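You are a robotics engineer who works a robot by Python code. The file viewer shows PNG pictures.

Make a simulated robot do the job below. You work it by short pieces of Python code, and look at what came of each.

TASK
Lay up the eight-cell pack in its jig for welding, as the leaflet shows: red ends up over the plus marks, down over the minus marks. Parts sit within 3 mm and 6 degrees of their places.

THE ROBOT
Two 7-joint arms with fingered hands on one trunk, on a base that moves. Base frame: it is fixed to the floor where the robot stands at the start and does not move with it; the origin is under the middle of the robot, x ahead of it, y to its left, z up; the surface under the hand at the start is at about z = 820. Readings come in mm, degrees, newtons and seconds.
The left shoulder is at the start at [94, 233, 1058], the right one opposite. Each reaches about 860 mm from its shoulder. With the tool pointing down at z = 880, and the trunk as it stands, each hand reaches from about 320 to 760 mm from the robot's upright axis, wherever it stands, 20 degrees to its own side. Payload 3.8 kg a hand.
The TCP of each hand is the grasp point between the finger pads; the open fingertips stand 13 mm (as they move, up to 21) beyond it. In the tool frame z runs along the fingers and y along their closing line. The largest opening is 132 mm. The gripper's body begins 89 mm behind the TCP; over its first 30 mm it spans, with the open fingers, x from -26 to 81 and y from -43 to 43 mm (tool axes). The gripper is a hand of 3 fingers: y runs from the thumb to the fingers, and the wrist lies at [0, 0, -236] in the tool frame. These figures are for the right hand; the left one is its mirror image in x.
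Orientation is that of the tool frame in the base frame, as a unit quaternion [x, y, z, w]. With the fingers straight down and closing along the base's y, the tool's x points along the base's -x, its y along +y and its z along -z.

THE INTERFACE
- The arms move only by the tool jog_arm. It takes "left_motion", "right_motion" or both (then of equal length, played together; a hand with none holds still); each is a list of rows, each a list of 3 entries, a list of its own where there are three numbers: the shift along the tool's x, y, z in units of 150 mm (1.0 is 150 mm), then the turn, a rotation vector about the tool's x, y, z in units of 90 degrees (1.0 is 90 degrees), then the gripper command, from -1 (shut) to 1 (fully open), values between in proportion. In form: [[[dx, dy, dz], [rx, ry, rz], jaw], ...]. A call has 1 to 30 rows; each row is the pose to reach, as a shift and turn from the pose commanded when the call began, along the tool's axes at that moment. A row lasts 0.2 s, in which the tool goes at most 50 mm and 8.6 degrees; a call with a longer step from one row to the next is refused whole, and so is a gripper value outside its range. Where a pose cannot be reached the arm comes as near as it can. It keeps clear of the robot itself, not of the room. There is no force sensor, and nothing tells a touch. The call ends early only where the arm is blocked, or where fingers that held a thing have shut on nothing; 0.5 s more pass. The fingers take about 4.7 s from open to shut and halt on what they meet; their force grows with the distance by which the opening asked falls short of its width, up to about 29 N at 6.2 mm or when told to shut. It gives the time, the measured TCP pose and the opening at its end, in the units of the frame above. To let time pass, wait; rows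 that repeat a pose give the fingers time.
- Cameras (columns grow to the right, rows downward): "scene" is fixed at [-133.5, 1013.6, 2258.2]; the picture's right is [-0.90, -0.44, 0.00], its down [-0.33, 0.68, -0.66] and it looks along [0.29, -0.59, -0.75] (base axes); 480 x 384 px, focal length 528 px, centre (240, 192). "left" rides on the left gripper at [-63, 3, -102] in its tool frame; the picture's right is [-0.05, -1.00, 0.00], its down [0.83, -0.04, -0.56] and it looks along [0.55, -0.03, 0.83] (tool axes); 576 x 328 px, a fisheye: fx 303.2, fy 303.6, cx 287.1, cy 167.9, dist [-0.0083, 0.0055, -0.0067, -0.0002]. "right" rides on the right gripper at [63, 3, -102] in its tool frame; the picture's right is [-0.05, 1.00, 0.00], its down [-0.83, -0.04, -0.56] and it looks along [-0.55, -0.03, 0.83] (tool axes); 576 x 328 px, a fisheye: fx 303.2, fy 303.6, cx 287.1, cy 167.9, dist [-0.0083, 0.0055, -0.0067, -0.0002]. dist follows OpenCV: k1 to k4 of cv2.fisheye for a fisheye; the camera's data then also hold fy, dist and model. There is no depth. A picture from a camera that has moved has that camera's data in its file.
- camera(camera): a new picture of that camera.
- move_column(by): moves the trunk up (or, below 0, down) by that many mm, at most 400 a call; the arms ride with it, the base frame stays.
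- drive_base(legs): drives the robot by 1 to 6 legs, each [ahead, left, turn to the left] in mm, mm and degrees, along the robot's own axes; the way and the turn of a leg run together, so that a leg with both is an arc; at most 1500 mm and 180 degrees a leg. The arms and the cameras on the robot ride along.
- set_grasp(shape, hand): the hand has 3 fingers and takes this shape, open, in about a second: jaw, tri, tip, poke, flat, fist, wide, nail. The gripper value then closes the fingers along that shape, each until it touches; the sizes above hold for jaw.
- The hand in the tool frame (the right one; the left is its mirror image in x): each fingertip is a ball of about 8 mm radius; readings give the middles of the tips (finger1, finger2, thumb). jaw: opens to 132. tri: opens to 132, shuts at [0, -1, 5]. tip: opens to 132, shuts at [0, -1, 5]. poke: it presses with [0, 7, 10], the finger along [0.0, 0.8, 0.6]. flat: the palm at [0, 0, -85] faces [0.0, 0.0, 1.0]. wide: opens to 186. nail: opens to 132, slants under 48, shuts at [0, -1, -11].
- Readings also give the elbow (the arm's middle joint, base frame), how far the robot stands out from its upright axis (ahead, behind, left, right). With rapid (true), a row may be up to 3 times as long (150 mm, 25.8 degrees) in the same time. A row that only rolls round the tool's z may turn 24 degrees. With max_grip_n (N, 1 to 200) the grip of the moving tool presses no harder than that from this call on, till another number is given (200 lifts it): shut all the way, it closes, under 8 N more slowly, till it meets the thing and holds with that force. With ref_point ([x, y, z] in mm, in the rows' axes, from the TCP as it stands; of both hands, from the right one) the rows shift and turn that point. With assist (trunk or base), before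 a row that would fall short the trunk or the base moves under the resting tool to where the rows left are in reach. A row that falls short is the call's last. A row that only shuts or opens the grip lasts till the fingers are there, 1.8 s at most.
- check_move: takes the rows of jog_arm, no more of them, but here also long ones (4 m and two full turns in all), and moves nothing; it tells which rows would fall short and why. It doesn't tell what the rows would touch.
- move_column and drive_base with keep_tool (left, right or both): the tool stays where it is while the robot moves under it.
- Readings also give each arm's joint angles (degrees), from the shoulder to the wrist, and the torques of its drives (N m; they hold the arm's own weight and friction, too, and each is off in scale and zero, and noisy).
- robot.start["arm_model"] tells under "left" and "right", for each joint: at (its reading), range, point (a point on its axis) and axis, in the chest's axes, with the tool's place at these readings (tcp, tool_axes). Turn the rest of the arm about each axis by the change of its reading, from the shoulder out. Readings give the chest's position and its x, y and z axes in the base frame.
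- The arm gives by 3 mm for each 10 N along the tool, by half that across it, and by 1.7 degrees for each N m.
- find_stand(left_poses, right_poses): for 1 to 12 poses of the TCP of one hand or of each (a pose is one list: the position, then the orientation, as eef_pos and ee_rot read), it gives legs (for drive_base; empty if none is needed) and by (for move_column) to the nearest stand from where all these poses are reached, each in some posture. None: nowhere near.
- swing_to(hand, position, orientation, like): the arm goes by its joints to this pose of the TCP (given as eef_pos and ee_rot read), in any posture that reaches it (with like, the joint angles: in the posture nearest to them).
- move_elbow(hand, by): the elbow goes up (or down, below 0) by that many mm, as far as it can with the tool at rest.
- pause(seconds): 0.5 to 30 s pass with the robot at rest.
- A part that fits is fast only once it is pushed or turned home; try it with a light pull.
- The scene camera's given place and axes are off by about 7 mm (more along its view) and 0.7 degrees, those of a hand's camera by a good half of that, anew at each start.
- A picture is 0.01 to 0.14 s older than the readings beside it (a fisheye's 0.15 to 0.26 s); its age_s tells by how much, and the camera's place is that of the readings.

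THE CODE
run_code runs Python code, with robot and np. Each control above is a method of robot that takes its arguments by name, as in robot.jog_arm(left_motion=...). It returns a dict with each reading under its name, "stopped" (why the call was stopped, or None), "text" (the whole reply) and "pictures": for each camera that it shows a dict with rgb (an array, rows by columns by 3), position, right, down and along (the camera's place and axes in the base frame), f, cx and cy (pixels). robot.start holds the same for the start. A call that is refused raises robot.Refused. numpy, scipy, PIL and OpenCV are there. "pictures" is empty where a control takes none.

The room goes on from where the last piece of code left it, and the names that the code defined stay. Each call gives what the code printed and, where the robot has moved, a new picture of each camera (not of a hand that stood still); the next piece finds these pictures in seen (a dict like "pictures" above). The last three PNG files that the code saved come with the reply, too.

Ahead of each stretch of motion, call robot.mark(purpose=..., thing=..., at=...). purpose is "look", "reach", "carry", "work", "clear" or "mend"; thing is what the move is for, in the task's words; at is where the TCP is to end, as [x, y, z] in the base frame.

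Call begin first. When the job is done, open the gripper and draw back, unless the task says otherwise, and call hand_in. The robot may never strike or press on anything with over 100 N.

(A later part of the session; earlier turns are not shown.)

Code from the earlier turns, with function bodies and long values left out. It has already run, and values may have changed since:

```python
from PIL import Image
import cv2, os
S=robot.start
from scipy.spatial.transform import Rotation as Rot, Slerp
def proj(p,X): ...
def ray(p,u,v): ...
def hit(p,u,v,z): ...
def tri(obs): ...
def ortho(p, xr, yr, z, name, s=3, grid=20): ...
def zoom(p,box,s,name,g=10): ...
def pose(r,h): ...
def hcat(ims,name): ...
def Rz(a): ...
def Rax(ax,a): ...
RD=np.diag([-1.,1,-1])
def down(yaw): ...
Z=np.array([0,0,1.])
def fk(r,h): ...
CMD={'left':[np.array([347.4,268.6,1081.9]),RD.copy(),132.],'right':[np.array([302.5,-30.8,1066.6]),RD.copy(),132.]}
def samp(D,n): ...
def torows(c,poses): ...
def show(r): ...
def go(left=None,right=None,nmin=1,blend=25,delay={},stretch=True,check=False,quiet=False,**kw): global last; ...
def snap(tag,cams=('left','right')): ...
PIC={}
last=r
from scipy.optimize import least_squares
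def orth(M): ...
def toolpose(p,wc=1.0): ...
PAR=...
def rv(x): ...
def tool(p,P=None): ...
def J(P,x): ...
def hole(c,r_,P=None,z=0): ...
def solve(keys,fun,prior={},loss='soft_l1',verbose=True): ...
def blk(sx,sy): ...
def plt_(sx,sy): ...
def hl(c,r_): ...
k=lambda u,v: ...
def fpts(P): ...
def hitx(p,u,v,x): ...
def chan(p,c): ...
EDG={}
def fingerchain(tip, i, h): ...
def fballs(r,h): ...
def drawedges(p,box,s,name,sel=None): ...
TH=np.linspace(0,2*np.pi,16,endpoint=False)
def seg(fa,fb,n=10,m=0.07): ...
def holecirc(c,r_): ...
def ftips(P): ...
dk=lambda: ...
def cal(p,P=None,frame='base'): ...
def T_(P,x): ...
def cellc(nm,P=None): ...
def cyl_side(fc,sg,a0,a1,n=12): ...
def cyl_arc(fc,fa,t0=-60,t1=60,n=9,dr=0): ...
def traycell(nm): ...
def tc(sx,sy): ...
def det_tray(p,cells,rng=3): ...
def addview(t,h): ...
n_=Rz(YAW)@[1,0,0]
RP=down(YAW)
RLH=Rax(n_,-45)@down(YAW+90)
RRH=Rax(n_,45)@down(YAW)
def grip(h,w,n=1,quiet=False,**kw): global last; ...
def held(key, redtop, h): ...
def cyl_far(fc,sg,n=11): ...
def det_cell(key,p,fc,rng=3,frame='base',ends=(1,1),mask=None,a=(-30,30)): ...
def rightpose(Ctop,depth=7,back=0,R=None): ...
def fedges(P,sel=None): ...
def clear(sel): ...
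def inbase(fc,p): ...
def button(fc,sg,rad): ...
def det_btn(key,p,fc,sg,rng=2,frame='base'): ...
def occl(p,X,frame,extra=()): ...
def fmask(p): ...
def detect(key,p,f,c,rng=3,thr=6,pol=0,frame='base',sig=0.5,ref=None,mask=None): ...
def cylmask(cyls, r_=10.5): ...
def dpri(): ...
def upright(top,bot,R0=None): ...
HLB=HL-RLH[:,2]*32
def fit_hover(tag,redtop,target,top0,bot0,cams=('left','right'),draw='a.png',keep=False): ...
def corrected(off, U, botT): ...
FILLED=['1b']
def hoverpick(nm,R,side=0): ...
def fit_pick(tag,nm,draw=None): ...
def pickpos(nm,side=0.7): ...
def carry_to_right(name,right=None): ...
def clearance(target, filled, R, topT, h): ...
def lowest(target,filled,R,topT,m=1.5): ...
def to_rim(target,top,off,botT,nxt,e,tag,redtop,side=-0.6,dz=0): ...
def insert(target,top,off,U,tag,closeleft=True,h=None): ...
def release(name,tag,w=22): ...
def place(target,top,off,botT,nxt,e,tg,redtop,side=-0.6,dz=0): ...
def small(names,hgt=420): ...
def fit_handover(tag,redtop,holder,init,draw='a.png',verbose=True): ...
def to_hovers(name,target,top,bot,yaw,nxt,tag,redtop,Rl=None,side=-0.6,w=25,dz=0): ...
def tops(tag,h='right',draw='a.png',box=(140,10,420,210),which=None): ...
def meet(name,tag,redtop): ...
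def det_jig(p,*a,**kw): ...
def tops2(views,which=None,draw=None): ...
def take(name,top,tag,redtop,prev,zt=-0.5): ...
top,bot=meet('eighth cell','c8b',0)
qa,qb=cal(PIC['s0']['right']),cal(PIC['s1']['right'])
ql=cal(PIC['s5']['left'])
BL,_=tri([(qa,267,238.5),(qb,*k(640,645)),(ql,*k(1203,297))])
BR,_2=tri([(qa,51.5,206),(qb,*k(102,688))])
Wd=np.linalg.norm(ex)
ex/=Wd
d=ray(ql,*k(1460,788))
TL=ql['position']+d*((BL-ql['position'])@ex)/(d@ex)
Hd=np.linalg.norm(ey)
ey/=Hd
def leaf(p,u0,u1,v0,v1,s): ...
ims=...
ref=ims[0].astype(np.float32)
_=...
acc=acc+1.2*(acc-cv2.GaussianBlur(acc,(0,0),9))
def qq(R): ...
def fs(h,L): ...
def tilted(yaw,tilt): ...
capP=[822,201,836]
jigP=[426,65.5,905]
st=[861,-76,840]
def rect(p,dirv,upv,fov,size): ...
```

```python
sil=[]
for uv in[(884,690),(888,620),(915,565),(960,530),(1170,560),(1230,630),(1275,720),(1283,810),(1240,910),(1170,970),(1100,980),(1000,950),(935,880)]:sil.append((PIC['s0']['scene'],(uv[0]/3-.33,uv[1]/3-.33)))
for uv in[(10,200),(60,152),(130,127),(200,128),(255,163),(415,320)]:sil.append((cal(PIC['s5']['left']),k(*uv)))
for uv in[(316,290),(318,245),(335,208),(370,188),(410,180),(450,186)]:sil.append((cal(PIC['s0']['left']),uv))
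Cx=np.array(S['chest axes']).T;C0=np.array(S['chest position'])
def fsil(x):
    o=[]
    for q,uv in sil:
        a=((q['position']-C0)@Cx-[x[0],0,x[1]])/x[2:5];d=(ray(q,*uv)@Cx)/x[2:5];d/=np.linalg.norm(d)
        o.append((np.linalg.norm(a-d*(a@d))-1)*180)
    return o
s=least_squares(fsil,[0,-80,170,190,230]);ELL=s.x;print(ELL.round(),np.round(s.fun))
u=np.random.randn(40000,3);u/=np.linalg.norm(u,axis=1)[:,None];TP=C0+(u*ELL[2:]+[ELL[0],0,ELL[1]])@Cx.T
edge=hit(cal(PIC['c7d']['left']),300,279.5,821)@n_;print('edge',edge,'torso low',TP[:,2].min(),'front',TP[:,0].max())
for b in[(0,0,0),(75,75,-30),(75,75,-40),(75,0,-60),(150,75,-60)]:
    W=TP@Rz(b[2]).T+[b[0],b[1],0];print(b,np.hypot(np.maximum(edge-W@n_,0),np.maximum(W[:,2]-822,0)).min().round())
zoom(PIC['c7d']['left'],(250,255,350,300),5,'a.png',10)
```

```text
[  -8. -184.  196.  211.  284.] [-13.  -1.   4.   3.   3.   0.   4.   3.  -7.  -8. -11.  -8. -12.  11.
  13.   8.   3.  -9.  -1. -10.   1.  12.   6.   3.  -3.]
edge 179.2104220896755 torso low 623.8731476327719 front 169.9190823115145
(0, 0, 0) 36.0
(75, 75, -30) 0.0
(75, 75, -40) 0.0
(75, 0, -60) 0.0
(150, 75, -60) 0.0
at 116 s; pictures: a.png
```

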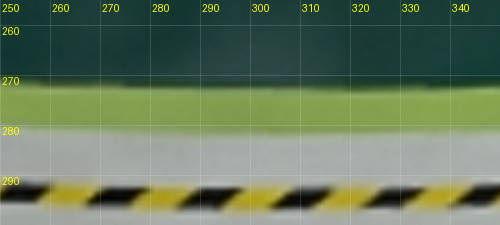

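```python
def take(name,top,tag,redtop,prev,zt=-0.9):
    sh=top-np.array([0.5,1.7,zt]);sh[0]*=0.8;assert np.abs(sh[:2]).max()<8 and 20<sh[2]<36
    t0=CMD['right'][0];t=t0+RRH@sh
    robot.mark(purpose='reach',thing='top end of the '+name,at=t.tolist())
    go(right=[(t0+RRH@np.r_[sh[:2],sh[2]-15],RRH,22,14),(t,RRH,22,14)],quiet=True,blend=6)
    snap(tag+'0');tp,bt=fit_handover(tag+'0',redtop,'left',PAR['h_'+prev],draw='b.png')
    assert abs(tp[0]-.5)<2.2 and abs(tp[1]-1.8)<2.5 and -5.5<tp[2]<1.6,'not centred'
    r=grip('right',0,quiet=True);print('right width',r['right_grip_width'],r['right_fingertips'])
    assert 5<r['right_grip_width']<15
    r=grip('left',25,quiet=True)
    snap(tag);return fit_handover(tag,redtop,'left',PAR['h_'+prev],draw='c.png')
top,bot=take('eighth cell',top,'c8c',0,'c8b')
assert np.linalg.norm((bot-top)[:2])<7 and -6<top[2]<1.2
(off,U,botT),e=to_hovers('eighth cell','4f',top,bot,0,[(np.array([480,420,900.]),down(95),118)],'c8d',0);small(['c.png','a.png'])
```

```text
rms 0.62 [ 5.96 -0.88  5.62 -0.43 -1.24] in right: top [ 0.57  1.91 -0.85] bottom [-0.41  1.23 64.14]
right width 10.3 [[12.3, 12.7, 4.7], [-12.7, 12.8, 4.7], [0.3, -14.0, 3.9]]
rms 0.77 [ 6.3  -0.9   6.35 -0.34 -2.72] in right: top [ 0.28  2.02 -1.13] bottom [-0.73 -0.28 63.82]
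left [477.6 421.  897. ] err [-2.4  1.  -3. ] [-0.16 -0.01 -0.06] w 117.1 [[-11.8, 66.8, 5.3], [12.0, 66.5, 4.7], [0.2, -69.4, 3.9]] q [98.8, 100.9, -62.4, 102.0, -76.6, 91.7, 32.2]
right [405.8  36.9 932. ] err [ 1.9  0.3 -1.8] [ 0.12 -0.07  0.18] w 10.3 [[12.3, 12.7, 4.7], [-12.7, 12.8, 4.7], [-0.7, -13.6, 3.5]] q [131.1, 42.0, -72.8, 108.1, 105.2, -88.9, 26.3]
t 122.1 stopped None chest [47.9, 0.9, 1046.1]
('right',) rms 0.5 bottom-hole (n,l,z) [0.7  1.37 4.69] tilt [ 0.22 -1.22] in tool [ 1.45 -1.17 62.77] d [-0.35 -1.59 -0.88  0.19  0.03 -0.15]
at 122 s; pictures: scene, right, left, v.png
```

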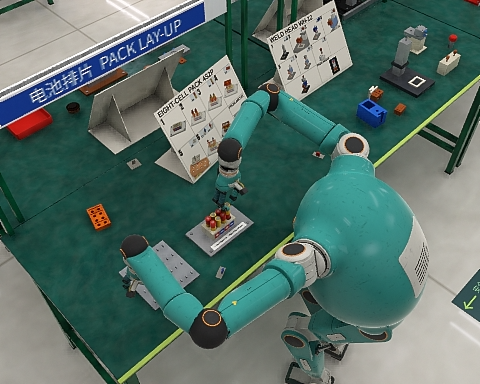

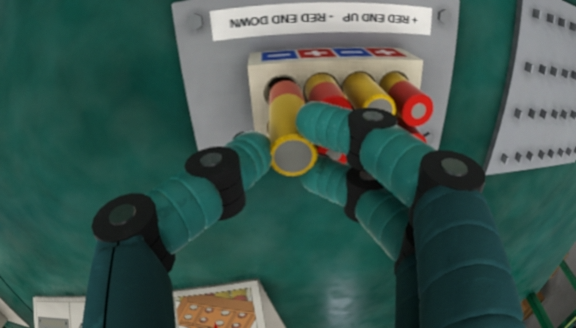

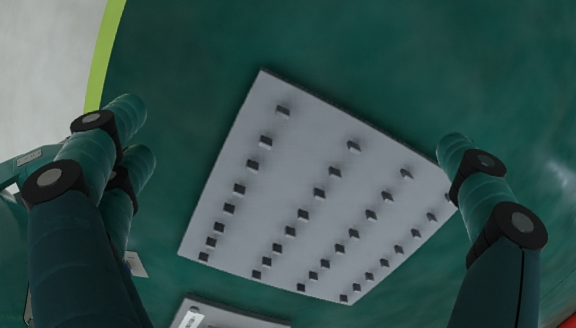

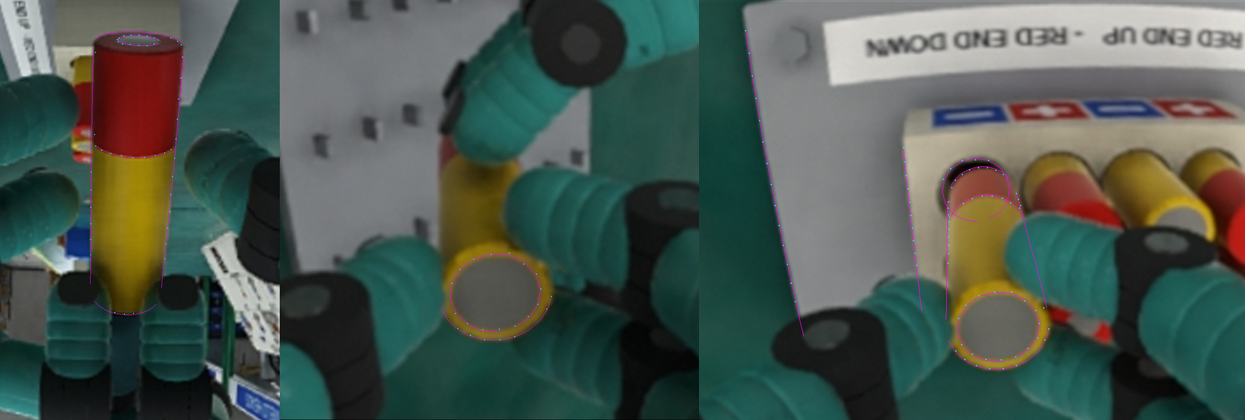

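```python
top=np.array([0.7,2,-2.1])
place('4f',top,off,botT,None,None,'c8',0);small(['a.png','c.png'],420)
```

```text
('right',) rms 0.69 bottom-hole (n,l,z) [1.18 0.47 2.85] tilt [ 0.18 -1.5 ] in tool [ 1.46 -0.95 62.8 ] d [ 0.44 -1.41  0.35  0.25 -0.05 -0.21]
left [479.5 420.  897.2] err [-0.5  0.  -2.8] [-0.16 -0.01 -0.06] w 117.1 [[-11.8, 66.8, 5.3], [12.0, 66.5, 4.7], [0.2, -69.4, 3.9]] q [98.9, 100.8, -62.4, 102.0, -76.6, 91.7, 32.3]
right [403.6  35.5 912.4] err [ 1.6 -1.6 -0.5] [ 0.12 -0.07  0.18] w 10.3 [[12.3, 12.7, 4.7], [-12.7, 12.8, 4.7], [-0.7, -13.6, 3.5]] q [129.3, 41.7, -73.8, 109.7, 103.0, -87.4, 27.3]
t 123.9 stopped None chest [47.8, 0.8, 1046.1]
release height 15.5
at 124 s; pictures: scene, right, v.png
```

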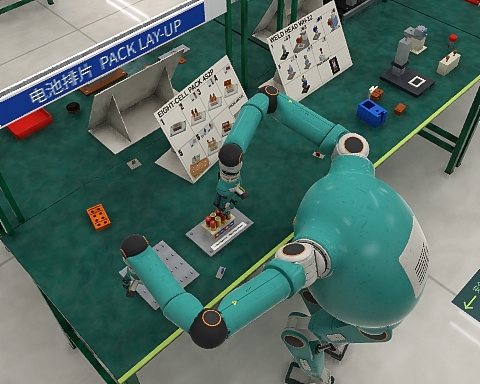

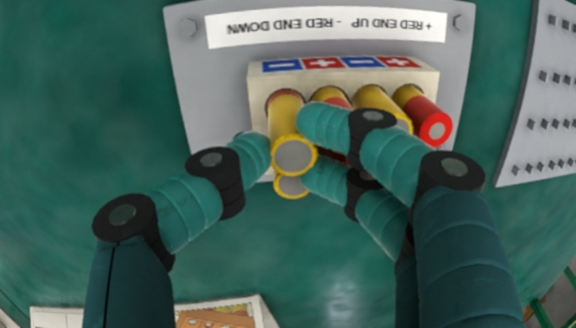

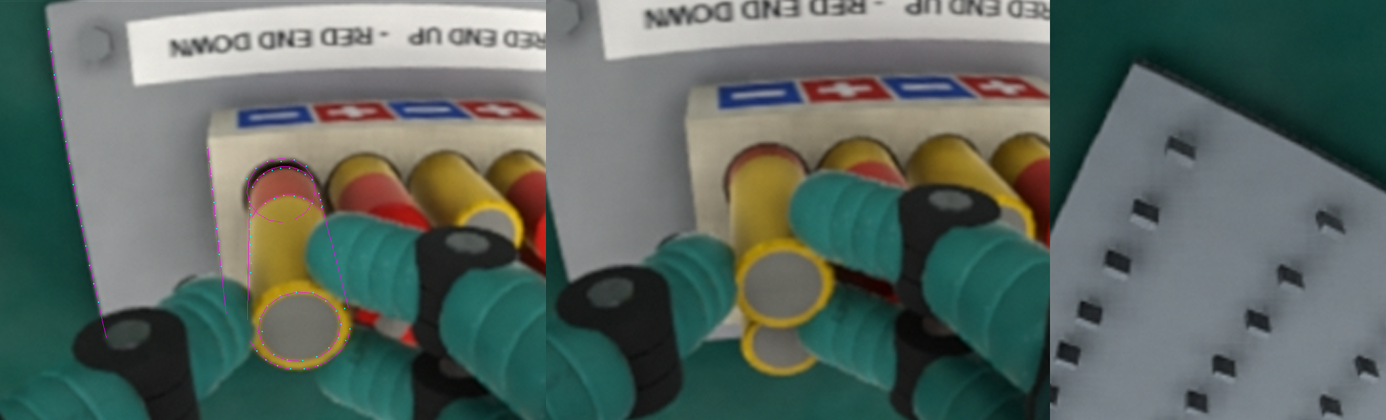

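```python
o=release('eighth cell','c8g');FILLED.append('4f')
tops('c8g',draw='b.png');assert abs(PAR['t_4f'][2])<4 and np.any(PAR['t_4f'])
PARK=np.array([400,-230,935.]);RPARK=tilted(-20,25)
robot.mark(purpose='clear',thing='eighth cell',at=PARK.tolist())
tr,Rr_=CMD['right'][:2]
r=go(right=[(tr+Z*22,Rr_,22,25),(PARK,RPARK,22)])
o=snap('k0',('left','right','scene'))
leaf(o['right'],0,Wd,0,Hd,3.6).save('a.png')
```

```text
1b [0. 0. 0.] 0
3b [0. 0. 0.] 0
3f [0. 0. 0.] 0
1f [ 0.2 -0.1  0.1] 6
2b [0. 0. 0.] 0
2f [0. 0. 0.] 0
4b [-0.7  0.   0.3] 16
4f [-0.7  0.   1.7] 16
left [477.9 420.5 897.2] err [-2.1  0.5 -2.8] [-0.16 -0.01 -0.06] w 117.1 [[-11.8, 66.8, 5.3], [12.0, 66.5, 4.7], [0.2, -69.4, 3.9]] q [98.4, 100.7, -62.0, 102.0, -76.7, 91.8, 32.3]
right [ 398.6 -211.4  934.6] err [-1.4 18.6 -0.4] [0.82 1.78 0.17] w 21.4 [[12.2, 19.8, 4.8], [-12.0, 19.0, 4.6], [-0.7, -20.6, 3.7]] q [97.7, 72.2, -35.3, 143.8, 90.3, -115.2, 19.4]
t 128.0 stopped None chest [47.8, 0.7, 1046.1]
at 128 s; pictures: scene, right, b.png, a.png
```

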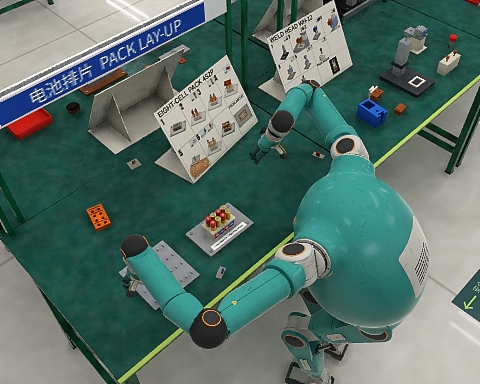

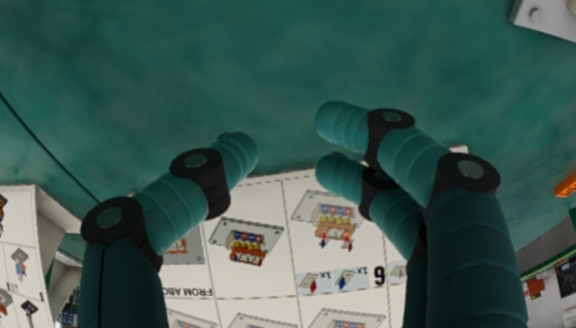

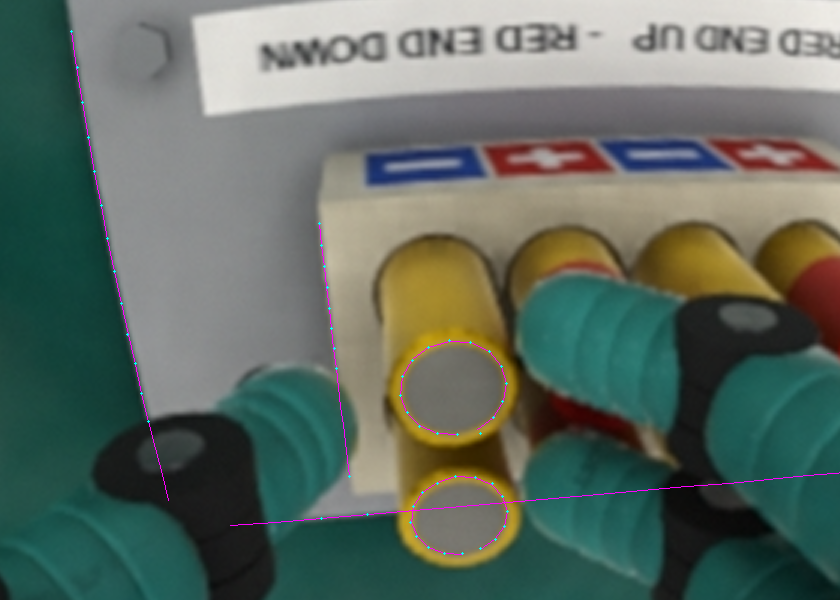

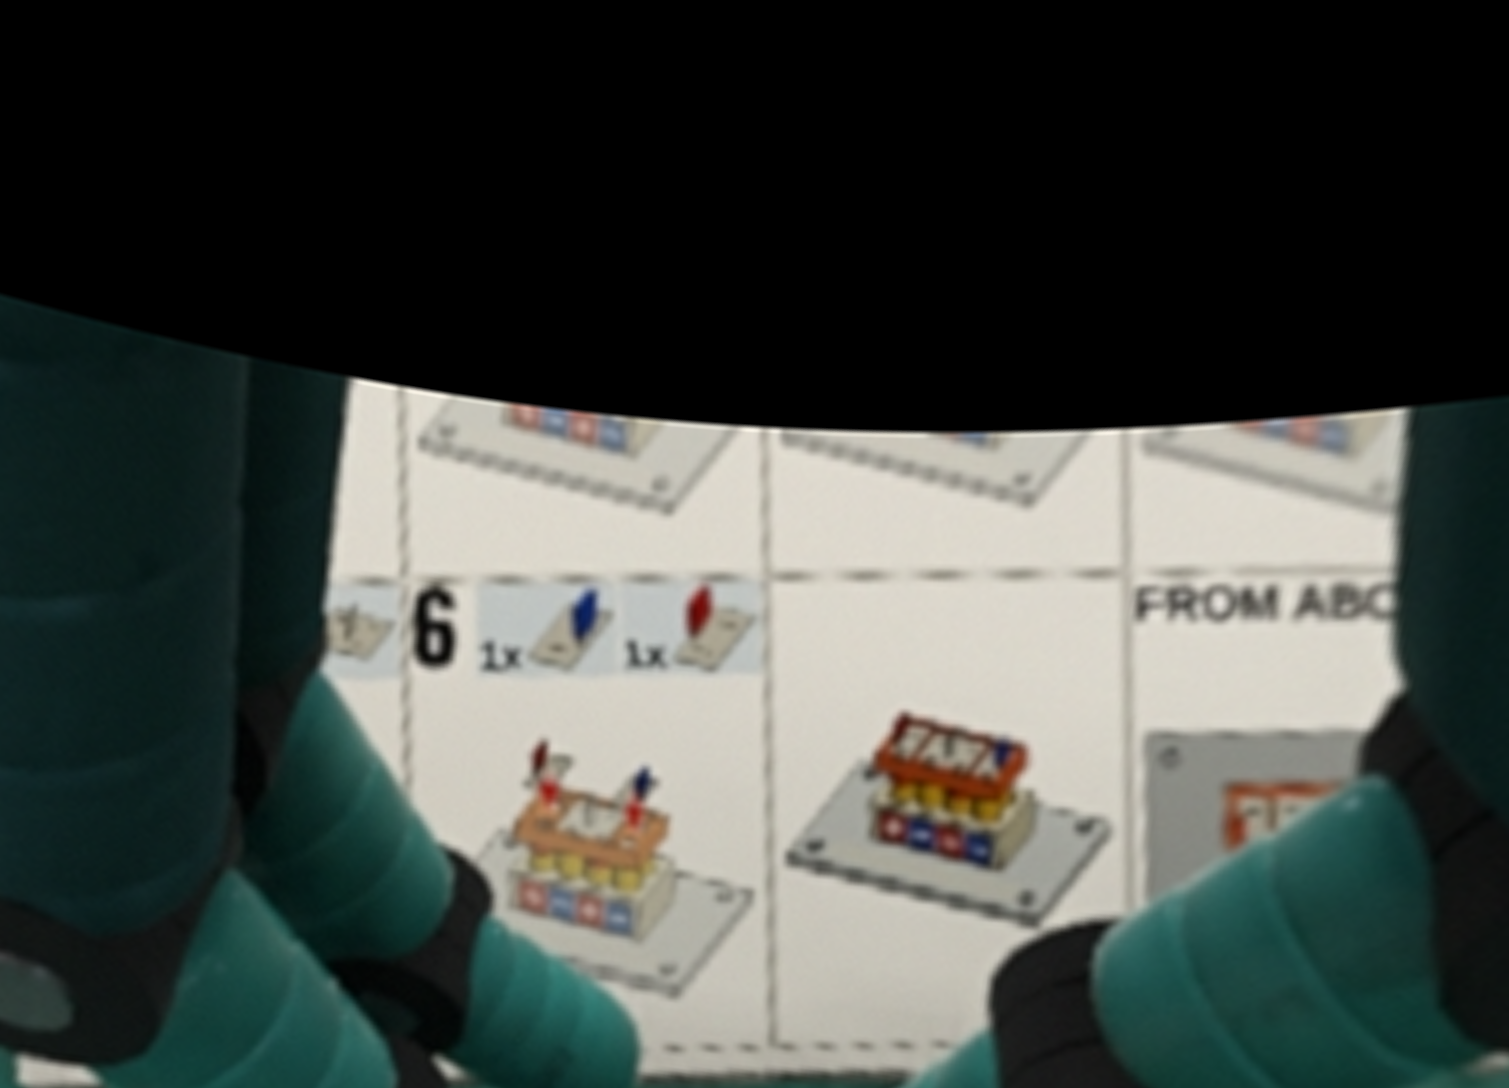

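```python
print([l for l in r['text'].split('\n') if not l.startswith(('left_','right_'))])
def resync(r,hs=('left','right')):
    for h in hs:
        t1,R1=pose(r,h);t3,R3=fk(r,h);print(h,'eef-fk',(t1-t3).round(1));CMD[h][0]=t1;CMD[h][1]=orth(R1+R3)
robot.mark(purpose='reach',thing='orange top holder',at=[822.,201.,836.])
r=robot.move_column(by=100);last=r;print(r['text']);resync(r)
```

```text
['t: 128.0', 'right hand out of reach, approached as far as the arm can: row 8 (row 8: joint 4, 6 at its end (1 is at the shoulder); short by 6.0 mm and 1.0 degrees)', "right joints allow a turn about the tool's z of: [150.0, -190.0]", 'trunk travel left (down, up): [-347.0, 134.0]', 'robot x, y, heading: [0.7, -1.7, 0.1]', 'stands out: [559.0, 280.0, 604.0, 538.0]', 'chest position: [47.8, 0.7, 1046.1]', 'chest axes: [[0.8719, 0.0, -0.4896], [0.0, 1.0, 0.0001], [0.4896, -0.0001, 0.8719]]']
t: 129.8
left_eef_pos: [480.6, 419.3, 997.4]
left_ee_rot: [0.736, -0.677, -0.001, 0.0]
left_grip_width: 117.1
left_shape: jaw
left_fingertips: [[-11.8, 66.8, 5.3], [12.0, 66.5, 4.7], [0.2, -69.4, 3.9]]
left_joint angles: [73.5, 85.5, -43.8, 92.7, -85.5, 99.6, 31.2]
left_joint torques: [10.92, 9.55, 6.9, -0.08, 0.07, 0.1, 0.07]
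left_elbow: [204.3, 521.7, 1182.8]
right_eef_pos: [400.7, -210.7, 1034.5]
right_ee_rot: [0.171, 0.965, -0.031, 0.197]
right_grip_width: 21.4
right_shape: tip
right_fingertips: [[12.2, 19.8, 4.8], [-12.0, 19.0, 4.6], [-0.7, -20.6, 3.7]]
right_joint angles: [84.7, 69.0, -41.2, 137.4, 83.2, -110.5, 12.5]
right_joint torques: [10.63, 5.45, 5.37, -1.03, -0.29, -0.14, 0.06]
right_elbow: [281.6, -466.2, 1170.5]
trunk travel left (down, up): [-447.0, 34.0]
robot x, y, heading: [0.8, -1.7, 0.1]
stands out: [561.0, 280.0, 587.0, 539.0]
chest position: [11.5, -0.3, 1151.2]
chest axes: [[0.962, 0.0, -0.273], [0.0, 1.0, 0.0], [0.273, 0.0, 0.962]]
left eef-fk [-0.6 -0.1 -0.2]
right eef-fk [-0.6  1.8  1.2]
at 130 s; pictures: scene, right, left
```

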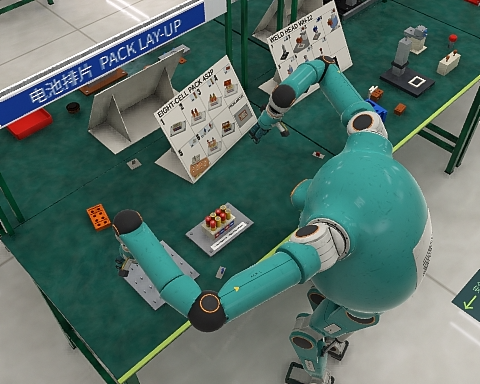

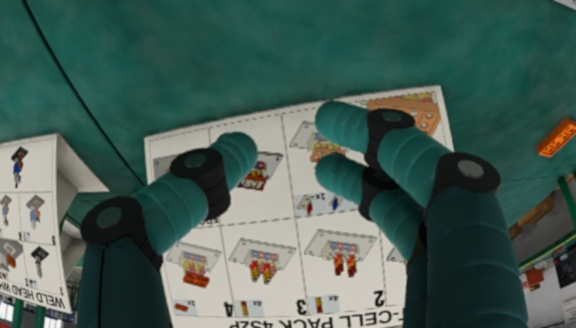

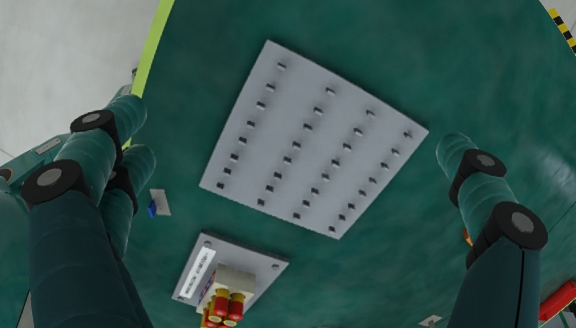

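```python
o=snap('k1',('left','right','scene'))
leaf(o['right'],Wd*.24,Wd,Hd*.47,Hd*.92,4.5).save('a.png')
def fkq(h,q):
    m=S['arm_model'][h];T=np.eye(4);pts=[]
    for a0,pt,ax,a in zip(m['at'],m['point'],m['axis'],q):
        pts.append(T[:3,:3]@pt+T[:3,3]);Rj=Rax(ax,a-a0);M=np.eye(4);M[:3,:3]=Rj;M[:3,3]=np.array(pt)-Rj@pt;T=T@M
    return T[:3,:3]@m['tcp']+T[:3,3],orth(T[:3,:3]@np.array(m['tool_axes']).T),np.array(pts)
def ik(h,t,R,Cp,Ca,q0):
    rg=np.array(S['arm_model'][h]['range']);tl=Ca.T@(np.array(t)-Cp);Rl_=Ca.T@R;mid=rg.mean(1);hw=(rg[:,1]-rg[:,0])/2
    def f(q):
        a,b,_=fkq(h,q);return np.r_[a-tl,np.degrees(Rot.from_matrix(b@Rl_.T).as_rotvec())*3,2*((q-mid)/hw)**4]
    s=least_squares(f,np.clip(q0,rg[:,0]+1,rg[:,1]-1),bounds=(rg[:,0],rg[:,1]),max_nfev=60);pts=fkq(h,s.x)[2]@Ca.T+Cp
    return s.x,np.linalg.norm(s.fun[:6]),pts
C1=np.array(r['chest position']);A1=orth(np.array(r['chest axes']).T)
TPl=u*ELL[2:]+[ELL[0],0,ELL[1]]
RST=lambda tl:Rax(Rz(-40)@[0,1,0],-tl)@down(64)
for b in[(150,75,-60),(225,150,-30),(150,160,-40),(140,130,-42),(130,110,-45),(120,80,-45)]:
    Cp=Rz(b[2])@C1+[b[0],b[1],0];Ca=Rz(b[2])@A1;W=Cp+TPl@Ca.T
    print(b,'n.p',round(np.array(b[:2])@n_[:2]),'gap',(edge-(W[(W[:,2]<822)&(W[:,2]>740)]@n_).max()).round())
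    q=np.array(r['left_joint angles'])
    for nm,t,R in[('cap',capP,down(55)),('jig',[426,65,905],RP),('jighi',[426,65,960],RP),('st0',st,RST(0)),('st15',st,RST(15))]:
        qx,er,pts=ik('left',t,R,Cp,Ca,q);print('   ',nm,qx.round(),round(er,1),'elbow',pts[3].round(),'wrist-torso',np.linalg.norm((W-pts[5])[W[:,2]>950][:,:2],axis=1).min().round())
```

```text
(150, 75, -60) n.p 115 gap -51.0
    cap [ 35. 122. -76.  99. -51.  40.  -2.] 0.0 elbow [ 638.  292. 1290.] wrist-torso 491.0
    jig [ 35.  62. -17. 144. -79. 115.  30.] 86.9 elbow [ 671.  184. 1005.] wrist-torso 216.0
    jighi [ 45.  67. -11. 144. -62. 115.  36.] 88.6 elbow [ 691.  160. 1053.] wrist-torso 220.0
    st0 [ 76.  86. -79.  73. -78.  70.  37.] 0.0 elbow [ 706.  161. 1173.] wrist-torso 552.0
    st15 [ 61.  95. -65.  91. -92.  55.  50.] 0.0 elbow [ 699.  215. 1180.] wrist-torso 497.0
(225, 150, -30) n.p 159 gap -77.0
    cap [ 86.  77. -84.  97. -88.  70.  33.] 0.0 elbow [ 691.  450. 1173.] wrist-torso 432.0
    jig [117.  36. -91. 141. -91.  70.  49.] 0.1 elbow [ 677.  193. 1242.] wrist-torso 61.0
    jighi [121.  40. -82. 141. -79.  73.  45.] 0.1 elbow [ 674.  212. 1276.] wrist-torso 61.0
    st0 [100.  16. -85.  14. -81.  81.  22.] 0.8 elbow [ 640.  123. 1119.] wrist-torso 516.0
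    st15 [ 97.  38. -86.  61. -94.  63.  50.] 0.0 elbow [ 700.  231. 1139.] wrist-torso 459.0
(150, 160, -40) n.p 85 gap -8.0
    cap [ 77.  85. -78.  85. -83.  70.  23.] 0.0 elbow [ 647.  422. 1171.] wrist-torso 501.0
    jig [110.  57. -92. 143. -92.  72.  39.] 0.1 elbow [ 653.  236. 1234.] wrist-torso 131.0
    jighi [116.  61. -85. 143. -79.  75.  35.] 0.1 elbow [ 647.  253. 1269.] wrist-torso 131.0
    st0 [ 96.  28. -87.  11. -76.  77.  16.] 14.4 elbow [ 603.  115. 1117.] wrist-torso 565.0
    st15 [ 92.  47. -83.  50. -90.  63.  38.] 0.0 elbow [ 652.  206. 1132.] wrist-torso 531.0
(140, 130, -42) n.p 86 gap -10.0
    cap [ 73.  91. -76.  86. -81.  68.  18.] 0.0 elbow [ 633.  405. 1181.] wrist-torso 510.0
    jig [ 64.  47. -43. 144. -95. 115.  33.] 13.4 elbow [ 632.  236. 1021.] wrist-torso 146.0
    jighi [ 74.  49. -38. 144. -81. 115.  39.] 12.7 elbow [ 647.  215. 1070.] wrist-torso 145.0
    st0 [ 94.  33. -76.  12. -86.  81.  14.] 4.4 elbow [ 609.   93. 1117.] wrist-torso 580.0
    st15 [ 90.  55. -82.  58. -90.  62.  39.] 0.0 elbow [ 657.  208. 1138.] wrist-torso 531.0
(130, 110, -45) n.p 84 gap -10.0
    cap [ 64.  96. -71.  86. -78.  66.  14.] 0.0 elbow [ 622.  390. 1189.] wrist-torso 519.0
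    jig [ 59.  53. -37. 144. -91. 115.  30.] 28.3 elbow [ 632.  232. 1021.] wrist-torso 168.0
    jighi [ 69.  55. -33. 144. -76. 115.  36.] 27.7 elbow [ 647.  211. 1070.] wrist-torso 168.0
    st0 [ 92.  46. -86.  27. -76.  79.  19.] 0.0 elbow [ 632.  110. 1128.] wrist-torso 589.0
    st15 [ 87.  63. -80.  64. -91.  61.  40.] 0.0 elbow [ 659.  208. 1142.] wrist-torso 534.0
(120, 80, -45) n.p 85 gap -11.0
    cap [ 48.  96. -53.  83. -79.  69.  10.] 0.0 elbow [ 603.  377. 1176.] wrist-torso 532.0
    jig [ 52.  58. -30. 144. -88. 115.  24.] 39.6 elbow [ 620.  245. 1020.] wrist-torso 189.0
    jighi [ 62.  61. -26. 144. -73. 115.  29.] 39.2 elbow [ 638.  226. 1068.] wrist-torso 189.0
    st0 [ 91.  52. -86.  34. -76.  77.  19.] 0.0 elbow [ 634.  110. 1134.] wrist-torso 591.0
    st15 [ 84.  67. -79.  66. -90.  61.  38.] 0.0 elbow [ 650.  201. 1144.] wrist-torso 536.0
at 130 s; pictures: a.png
```

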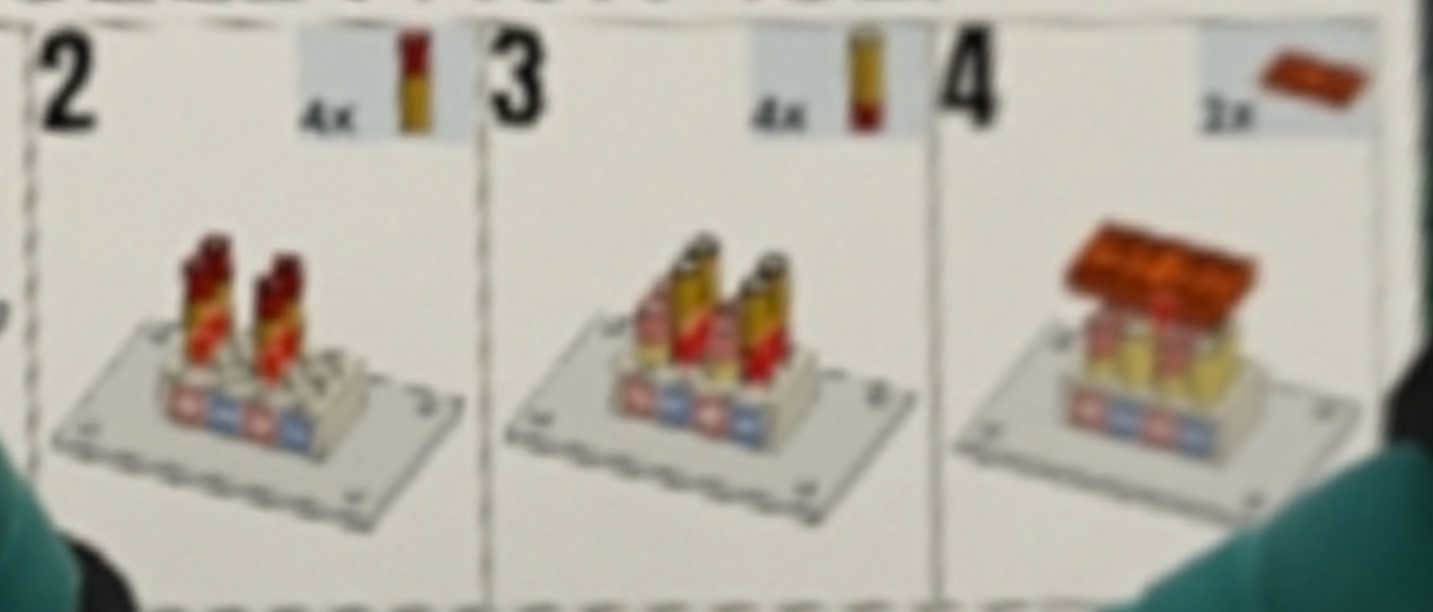

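```python
def legto(x,y,hd):
    x0,y0,h0=last['robot x, y, heading'];d=(Rz(-h0)@[x-x0,y-y0,0])[:2];th=np.radians(hd-h0)
    V=np.array([[np.sin(th),-(1-np.cos(th))],[1-np.cos(th),np.sin(th)]])/th
    return [*map(float,np.linalg.solve(V,d)),float(hd-h0)]
b=(165,280,-54);Cp=Rz(b[2])@C1+[b[0],b[1],0];Ca=Rz(b[2])@A1;q=np.array(last['left_joint angles'])
for nm,t,R in[('cap',capP,down(55)),('jighi',[426,65,960],RP),('jig',[426,65,905],RP),('st15',st,RST(15))]:
    q,er,pts=ik('left',t,R,Cp,Ca,q);print('   ',nm,q.round(),round(er,1),'elbow',pts[3].round())
leg=legto(*b);print(leg)
r=robot.drive_base(legs=[leg]);last=r;print(r['text']);resync(r)
o=snap('k2',('left','right','scene'))
```

```text
cap [ 67.  91. -68.  92. -84.  69.  36.] 0.0 elbow [ 703.  456. 1174.]
    jighi [118.  57. -88. 131. -78.  74.  40.] 0.0 elbow [ 661.  234. 1270.]
    jig [110.  54. -91. 131. -88.  72.  43.] 0.0 elbow [ 666.  220. 1231.]
    st15 [ 91.  49. -82.  43. -89.  64.  43.] 0.0 elbow [ 672.  219. 1130.]
[19.41133197715023, 337.940299479389, -54.1]
t: 133.4
left_eef_pos: [785.1, 138.5, 1000.6]
left_ee_rot: [-0.348, 0.937, -0.001, 0.001]
left_grip_width: 117.1
left_shape: jaw
left_fingertips: [[-11.8, 66.8, 5.3], [12.0, 66.5, 4.7], [0.2, -69.4, 3.9]]
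left_joint angles: [73.6, 85.7, -43.7, 92.8, -85.4, 99.7, 31.2]
left_joint torques: [10.32, 9.51, 7.02, -0.12, -0.05, -0.07, 0.04]
left_elbow: [704.6, 421.6, 1184.4]
right_eef_pos: [226.8, -169.1, 1036.8]
right_ee_rot: [0.59, 0.781, -0.119, 0.163]
right_grip_width: 21.4
right_shape: tip
right_fingertips: [[12.2, 19.8, 4.8], [-12.0, 19.0, 4.6], [-0.7, -20.6, 3.7]]
right_joint angles: [84.9, 69.0, -41.1, 137.4, 83.2, -110.5, 12.4]
right_joint torques: [10.71, 4.6, 5.4, -1.31, -0.31, -0.09, 0.02]
right_elbow: [-49.4, -223.2, 1168.8]
trunk travel left (down, up): [-447.0, 35.0]
robot x, y, heading: [160.4, 282.8, -54.3]
stands out: [561.0, 280.0, 586.0, 539.0]
chest position: [170.1, 272.3, 1153.0]
chest axes: [[0.5642, -0.7793, -0.2726], [0.8101, 0.5863, 0.0005], [0.1595, -0.2211, 0.9621]]
left eef-fk [-0.7  0.  -1.2]
right eef-fk [-0.8 -1.  -0. ]
at 133 s; pictures: scene, right, left
```

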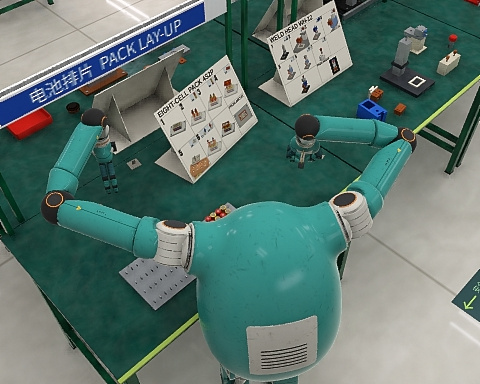

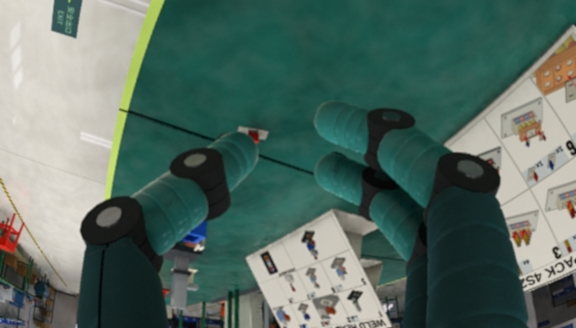

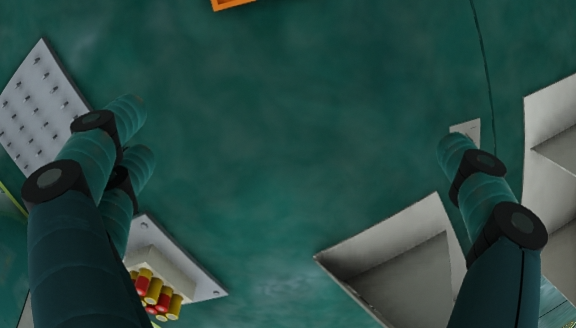

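```python
EDG.clear();JIG0=PAR['jig'].copy();TRAY0=PAR['tray'].copy()
p=PIC['k2']['left'];q=cal(p)
for f,uv in[(tc(1,1),(42,38)),(plt_(1,1),(144,213)),(plt_(1,-1),(228.5,294.5))]:
    X=f(PAR);print(X.round(1),(hit(q,*uv,X[2])-X).round(1))
print('cap corner',hit(q,213,12,838).round(1),'leaflet corner',hit(q,313,258,825).round(1),BL.round(1))
r=go(left=[([822,201,895],down(55),118)])
o=snap('k3',('left',));zoom(o['left'],(110,30,490,230),4.5,'a.png',10)
```

```text
[639.1 362.1 826.9] [-1.9  1.8  0. ]
[518.  138.4 829.1] [-1.   4.2  0. ]
[448.  -49.9 829.1] [-1.8  3.8  0. ]
cap corner [771.3 210.7 838. ] leaflet corner [605.3 -79.5 825. ] [604.4 -78.8 825.6]
left [822.6 200.1 895.2] err [ 0.6 -0.9  0.2] [-0.   -0.   -0.23] w 117.1 [[-11.8, 66.8, 5.3], [12.0, 66.5, 4.7], [0.2, -69.4, 3.9]] q [57.0, 91.1, -46.1, 92.4, -86.3, 82.3, 36.0]
right [ 227.6 -166.  1036.4] err [ 0.8  3.1 -0.4] [-0.06  0.02  0.01] w 21.4 [[12.2, 19.8, 4.8], [-12.0, 19.0, 4.6], [-0.7, -20.6, 3.7]] q [84.9, 69.0, -41.1, 137.4, 83.2, -110.5, 12.4]
t 134.8 stopped None chest [170.2, 272.7, 1153.3]
at 135 s; pictures: scene, left, a.png
```

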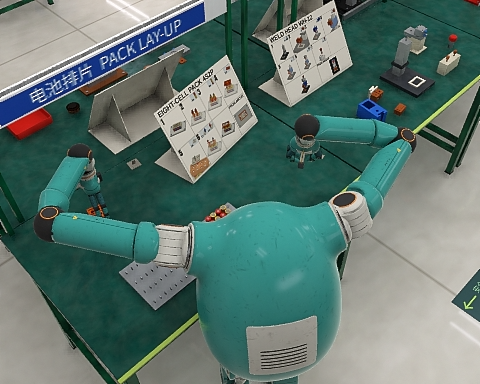

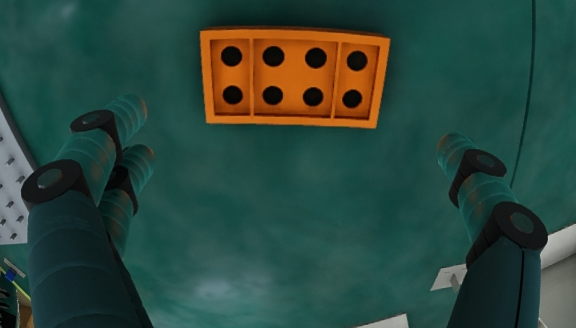

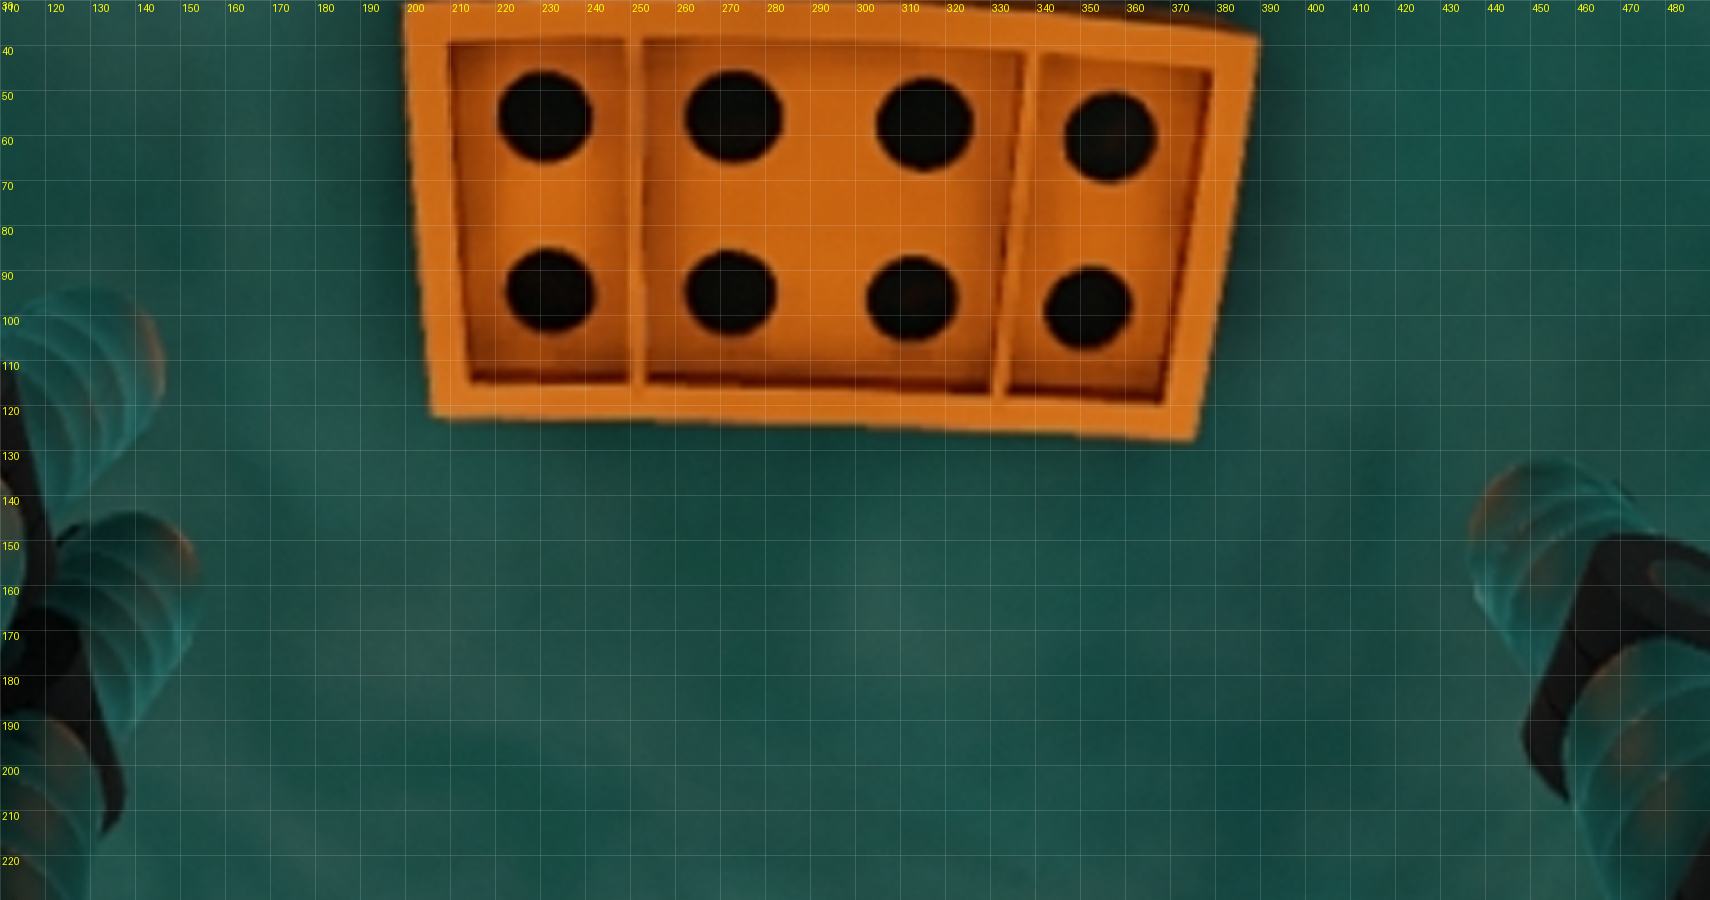

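```python
def frame6(v): return np.array(v[:3]),rv([v[4],v[5],0])@Rz(v[3])
PAR['cdim']=np.array([27.5,50.,3.,5.7,-17.]);PAR['pock']=np.array([22.,44.5,21.6,23.6])   # half width, half length, rim, window r, bottom
def CP(fr,x): return lambda P:(lambda t,R:t+np.asarray(x(P) if callable(x) else x,float)@R.T)(*fr(P))
def capwin(fr,c,r_): 
    cen=lambda P:np.array([(0.5 if r_=='b' else -0.5)*P['pitch'][0],(2.5-c)*P['pitch'][0],-0.2])
    f=CP(fr,lambda P:cen(P)+P['cdim'][3]*np.stack([np.cos(TH),np.sin(TH),0*TH],1));return (lambda P,q:f(P)),CP(fr,cen)
def capc(fr,sx,sy,zi=2): return CP(fr,lambda P:[sx*P['cdim'][0],sy*P['cdim'][1],P['cdim'][zi]])
def det_cap(p,fr,rng,wins=True,mask=None,bottom=True,frame='base',pock=False):
    kk=(p['tag'],p['cam'],'cap');q=cal(p,None,frame);t,R=fr(PAR);loc=(q['position']-t)@R;ref=CP(fr,[0,0,0])
    for c in range(1,5):
        for r_ in 'fb':
            if wins is True or (wins and f'{c}{r_}' in wins):
                f,cen=capwin(fr,c,r_);detect(kk+('w',c,r_),p,f,'RG',rng,6,1,frame,0.6,cen,mask)
    cs=[(-1,-1),(-1,1),(1,1),(1,-1)]
    for i in range(4):
        a,b=cs[i],cs[(i+1)%4];nrm=(np.array(a)+b)/2
        detect(kk+('o',i),p,seg(capc(fr,*a),capc(fr,*b),14),'R',rng,6,-1,frame,0.6,ref,mask)
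        if bottom and loc[:2]@nrm>abs(nrm)@PAR['cdim'][:2]+25: detect(kk+('b',i),p,seg(capc(fr,*a,4),capc(fr,*b,4),14),'RG',min(rng,2.5),4,-1,frame,0.8,ref,mask)
    if pock:
        for sg in(1,-1):
            for j,pol in((1,1),(2,1),(3,-1)):
                detect(kk+('p',sg,j),p,seg(*[CP(fr,lambda P,sx=sx,sg=sg,j=j:[sx*P['pock'][0],sg*P['pock'][j],P['cdim'][2]]) for sx in(-1,1)],10),'R',1.5,3,pol,frame,0.8,ref,mask)
            detect(kk+('p',sg,0),p,seg(*[CP(fr,lambda P,sy=sy,sg=sg:[sg*P['pock'][0],sy*20,P['cdim'][2]]) for sy in(-1,1)],10),'R',1.5,3,1,frame,0.8,ref,mask)
        detect(kk+('pf',),p,seg(*[CP(fr,lambda P,sy=sy:[-np.sign(loc[0])*P['pock'][0],sy*20,0]) for sy in(-1,1)],10),'R',1.5,3,-1,frame,0.8,ref,mask)
p=PIC['k3']['left'];q=cal(p)
PAR['cap']=np.array([822,201,838,55,0,0.]);frc=lambda P:frame6(P['cap'])
W0={(1,'b'):(231,55.8),(2,'b'):(273,56),(3,'b'):(315.5,57.6),(4,'b'):(356.8,60.5),(1,'f'):(232.3,94.6),(2,'f'):(272.3,95),(3,'f'):(312.7,96.3),(4,'f'):(351.8,98.3)}
pc={'cap':(PAR['cap'].copy(),np.array([50,50,50,20,.4,.4]))}
solve(['cap'],lambda P:np.concatenate([(proj(q,capwin(frc,*k_)[1](P))-uv)/.3 for k_,uv in W0.items()]),pc)
for rng in(3,2,1.5):
    det_cap(p,frc,rng,pock=rng<3);s=solve(['cap','cdim','pock'],lambda P:fedges(P),dict(pc,pock=(PAR['pock'].copy(),2.),cdim=(PAR['cdim'].copy(),3.)),verbose=rng<2)
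print(np.std(fedges(PAR)));t,R=tool(p);print((PAR['cap'][:3]-t)@R,t-CMD['left'][0])
drawedges(p,(180,15,410,140),5,'a.png');EDG.clear()
qr=cal(PIC['s5']['right']);A_=np.array([766,207,838.]);B_=np.array([741,202,838.]);d=B_-qr['position'];print('side height',838-(qr['position']+d*np.linalg.norm((A_-qr['position'])[:2])/np.linalg.norm(d[:2]))[2])
```

```text
cap [ 8.2805e+02  2.0586e+02  8.3246e+02  5.5150e+01  1.2000e-01 -5.0000e-02] +- [0.08 0.11 0.36 0.15 0.37 0.36]
cap [ 8.2800e+02  2.0581e+02  8.3238e+02  5.5110e+01  1.6000e-01 -6.0000e-02] +- [0.05 0.08 0.25 0.09 0.29 0.26]
cdim [ 26.73  49.37   4.82   5.57 -17.  ] +- [0.09 0.12 0.22 0.03 3.  ]
pock [21.97 44.29 21.73 23.47] +- [0.1  0.14 0.11 0.11]
0.2536742086450837
[-8.3984603  -0.87262266 63.13408467] [ 0.38628316 -1.56505061  0.50306791]
side height 16.217308733750997
at 135 s; pictures: a.png
```

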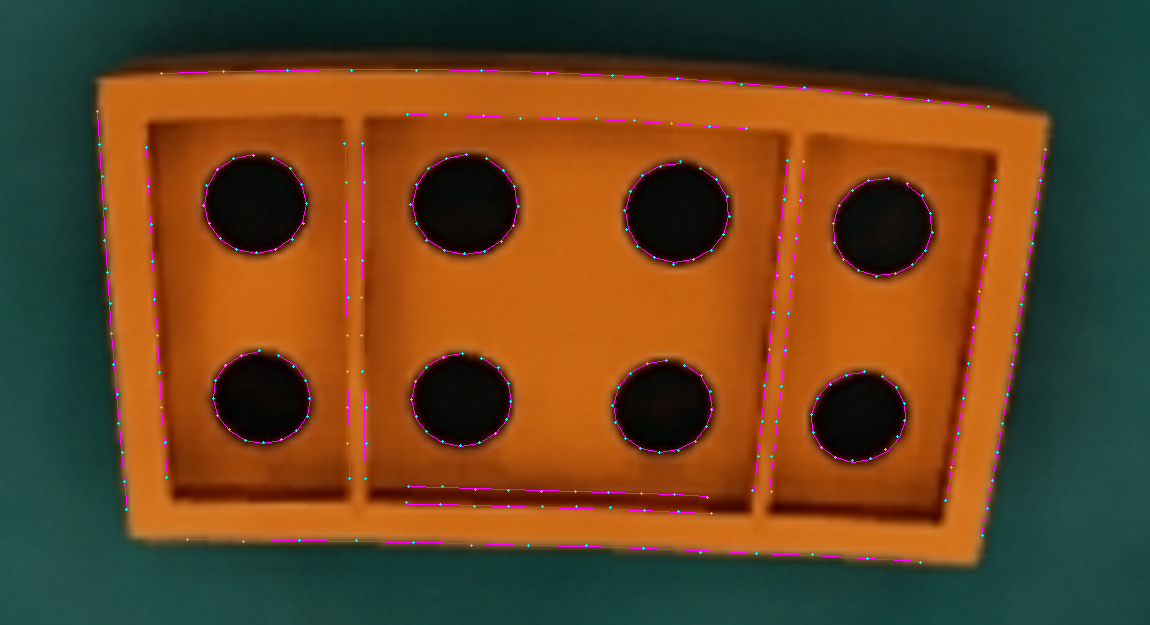

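```python
PAR['cdim'][4]=-11.8
RC=down(55.1);e=t-CMD['left'][0];g=np.array([*PAR['cap'][:2],836.6])+RC[:,1]*0.9-e
robot.mark(purpose='reach',thing='orange top holder',at=g.tolist())
r=go(left=[(g+Z*25,RC,110,25),(g,RC,110,14)],blend=10)
def fit_capheld(tag,draw='a.png'):
    p=PIC[tag]['left'];fr=lambda P:frame6(P['caph']);sel=lambda k:k[:3]==(tag,'left','cap')
    frt=lambda P:(lambda t,R:(RD@t,RD@R))(*fr(P))
    for rng in(6,3,1.5):
        det_cap(p,frt,rng,frame='tool',bottom=False);solve(['caph'],lambda P:fedges(P,sel),{'caph':(PAR['caph'].copy(),np.array([5,5,5,3,2,2.]))},verbose=rng<2)
    print('rms',np.std(fedges(PAR,sel)).round(2));drawedges(p,(130,50,460,230),3,draw,sel);clear(sel)
o=snap('k4',('left',));PAR['caph']=np.array([0,-.9,-4.2,0,0,0]);fit_capheld('k4')
assert abs(PAR['caph'][0])<3 and abs(PAR['caph'][1])<3.5 and -6.8<PAR['caph'][2]<-1.5
r=grip('left',0);o=snap('k5',('left',));fit_capheld('k5')
```

```text
left [828.7 206.4 834.6] err [ 1.8 -1.5 -1.5] [0.   0.   0.08] w 109.1 [[-11.5, 62.7, 4.7], [12.5, 62.8, 5.0], [0.3, -64.8, 3.6]] q [52.2, 87.7, -48.3, 89.8, -89.5, 75.7, 35.0]
right [ 227.6 -166.  1036.4] err [ 0.8  3.1 -0.4] [-0.06  0.02  0.01] w 21.4 [[12.2, 19.8, 4.8], [-12.0, 19.0, 4.6], [-0.7, -20.6, 3.7]] q [84.9, 69.0, -41.1, 137.4, 83.2, -110.5, 12.4]
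t 136.1 stopped None chest [170.2, 272.7, 1153.3]
caph [-1.33 -1.   -2.88 -0.14  0.08 -0.03] +- [0.05 0.04 0.08 0.08 0.15 0.15]
rms 0.51
left [828.7 206.4 834.8] err [ 1.8 -1.5 -1.3] [ 0.05 -0.1   0.08] w 90.9 [[-11.4, 52.7, 4.9], [12.6, 52.9, 4.8], [0.1, -57.5, 4.1]] q [52.2, 87.8, -48.3, 89.8, -89.5, 75.7, 35.0]
right [ 227.6 -166.  1036.3] err [ 0.8  3.1 -0.5] [-0.06  0.02  0.01] w 21.4 [[12.2, 19.8, 4.8], [-12.0, 19.0, 4.6], [-0.7, -20.6, 3.7]] q [84.9, 69.0, -41.1, 137.4, 83.2, -110.5, 12.4]
t 137.6 stopped None chest [170.2, 272.7, 1153.3]
caph [-1.47 -2.64 -2.   -0.05  0.39 -0.06] +- [0.06 0.04 0.09 0.09 0.16 0.16]
rms 0.51
at 138 s; pictures: scene, left, a.png
```

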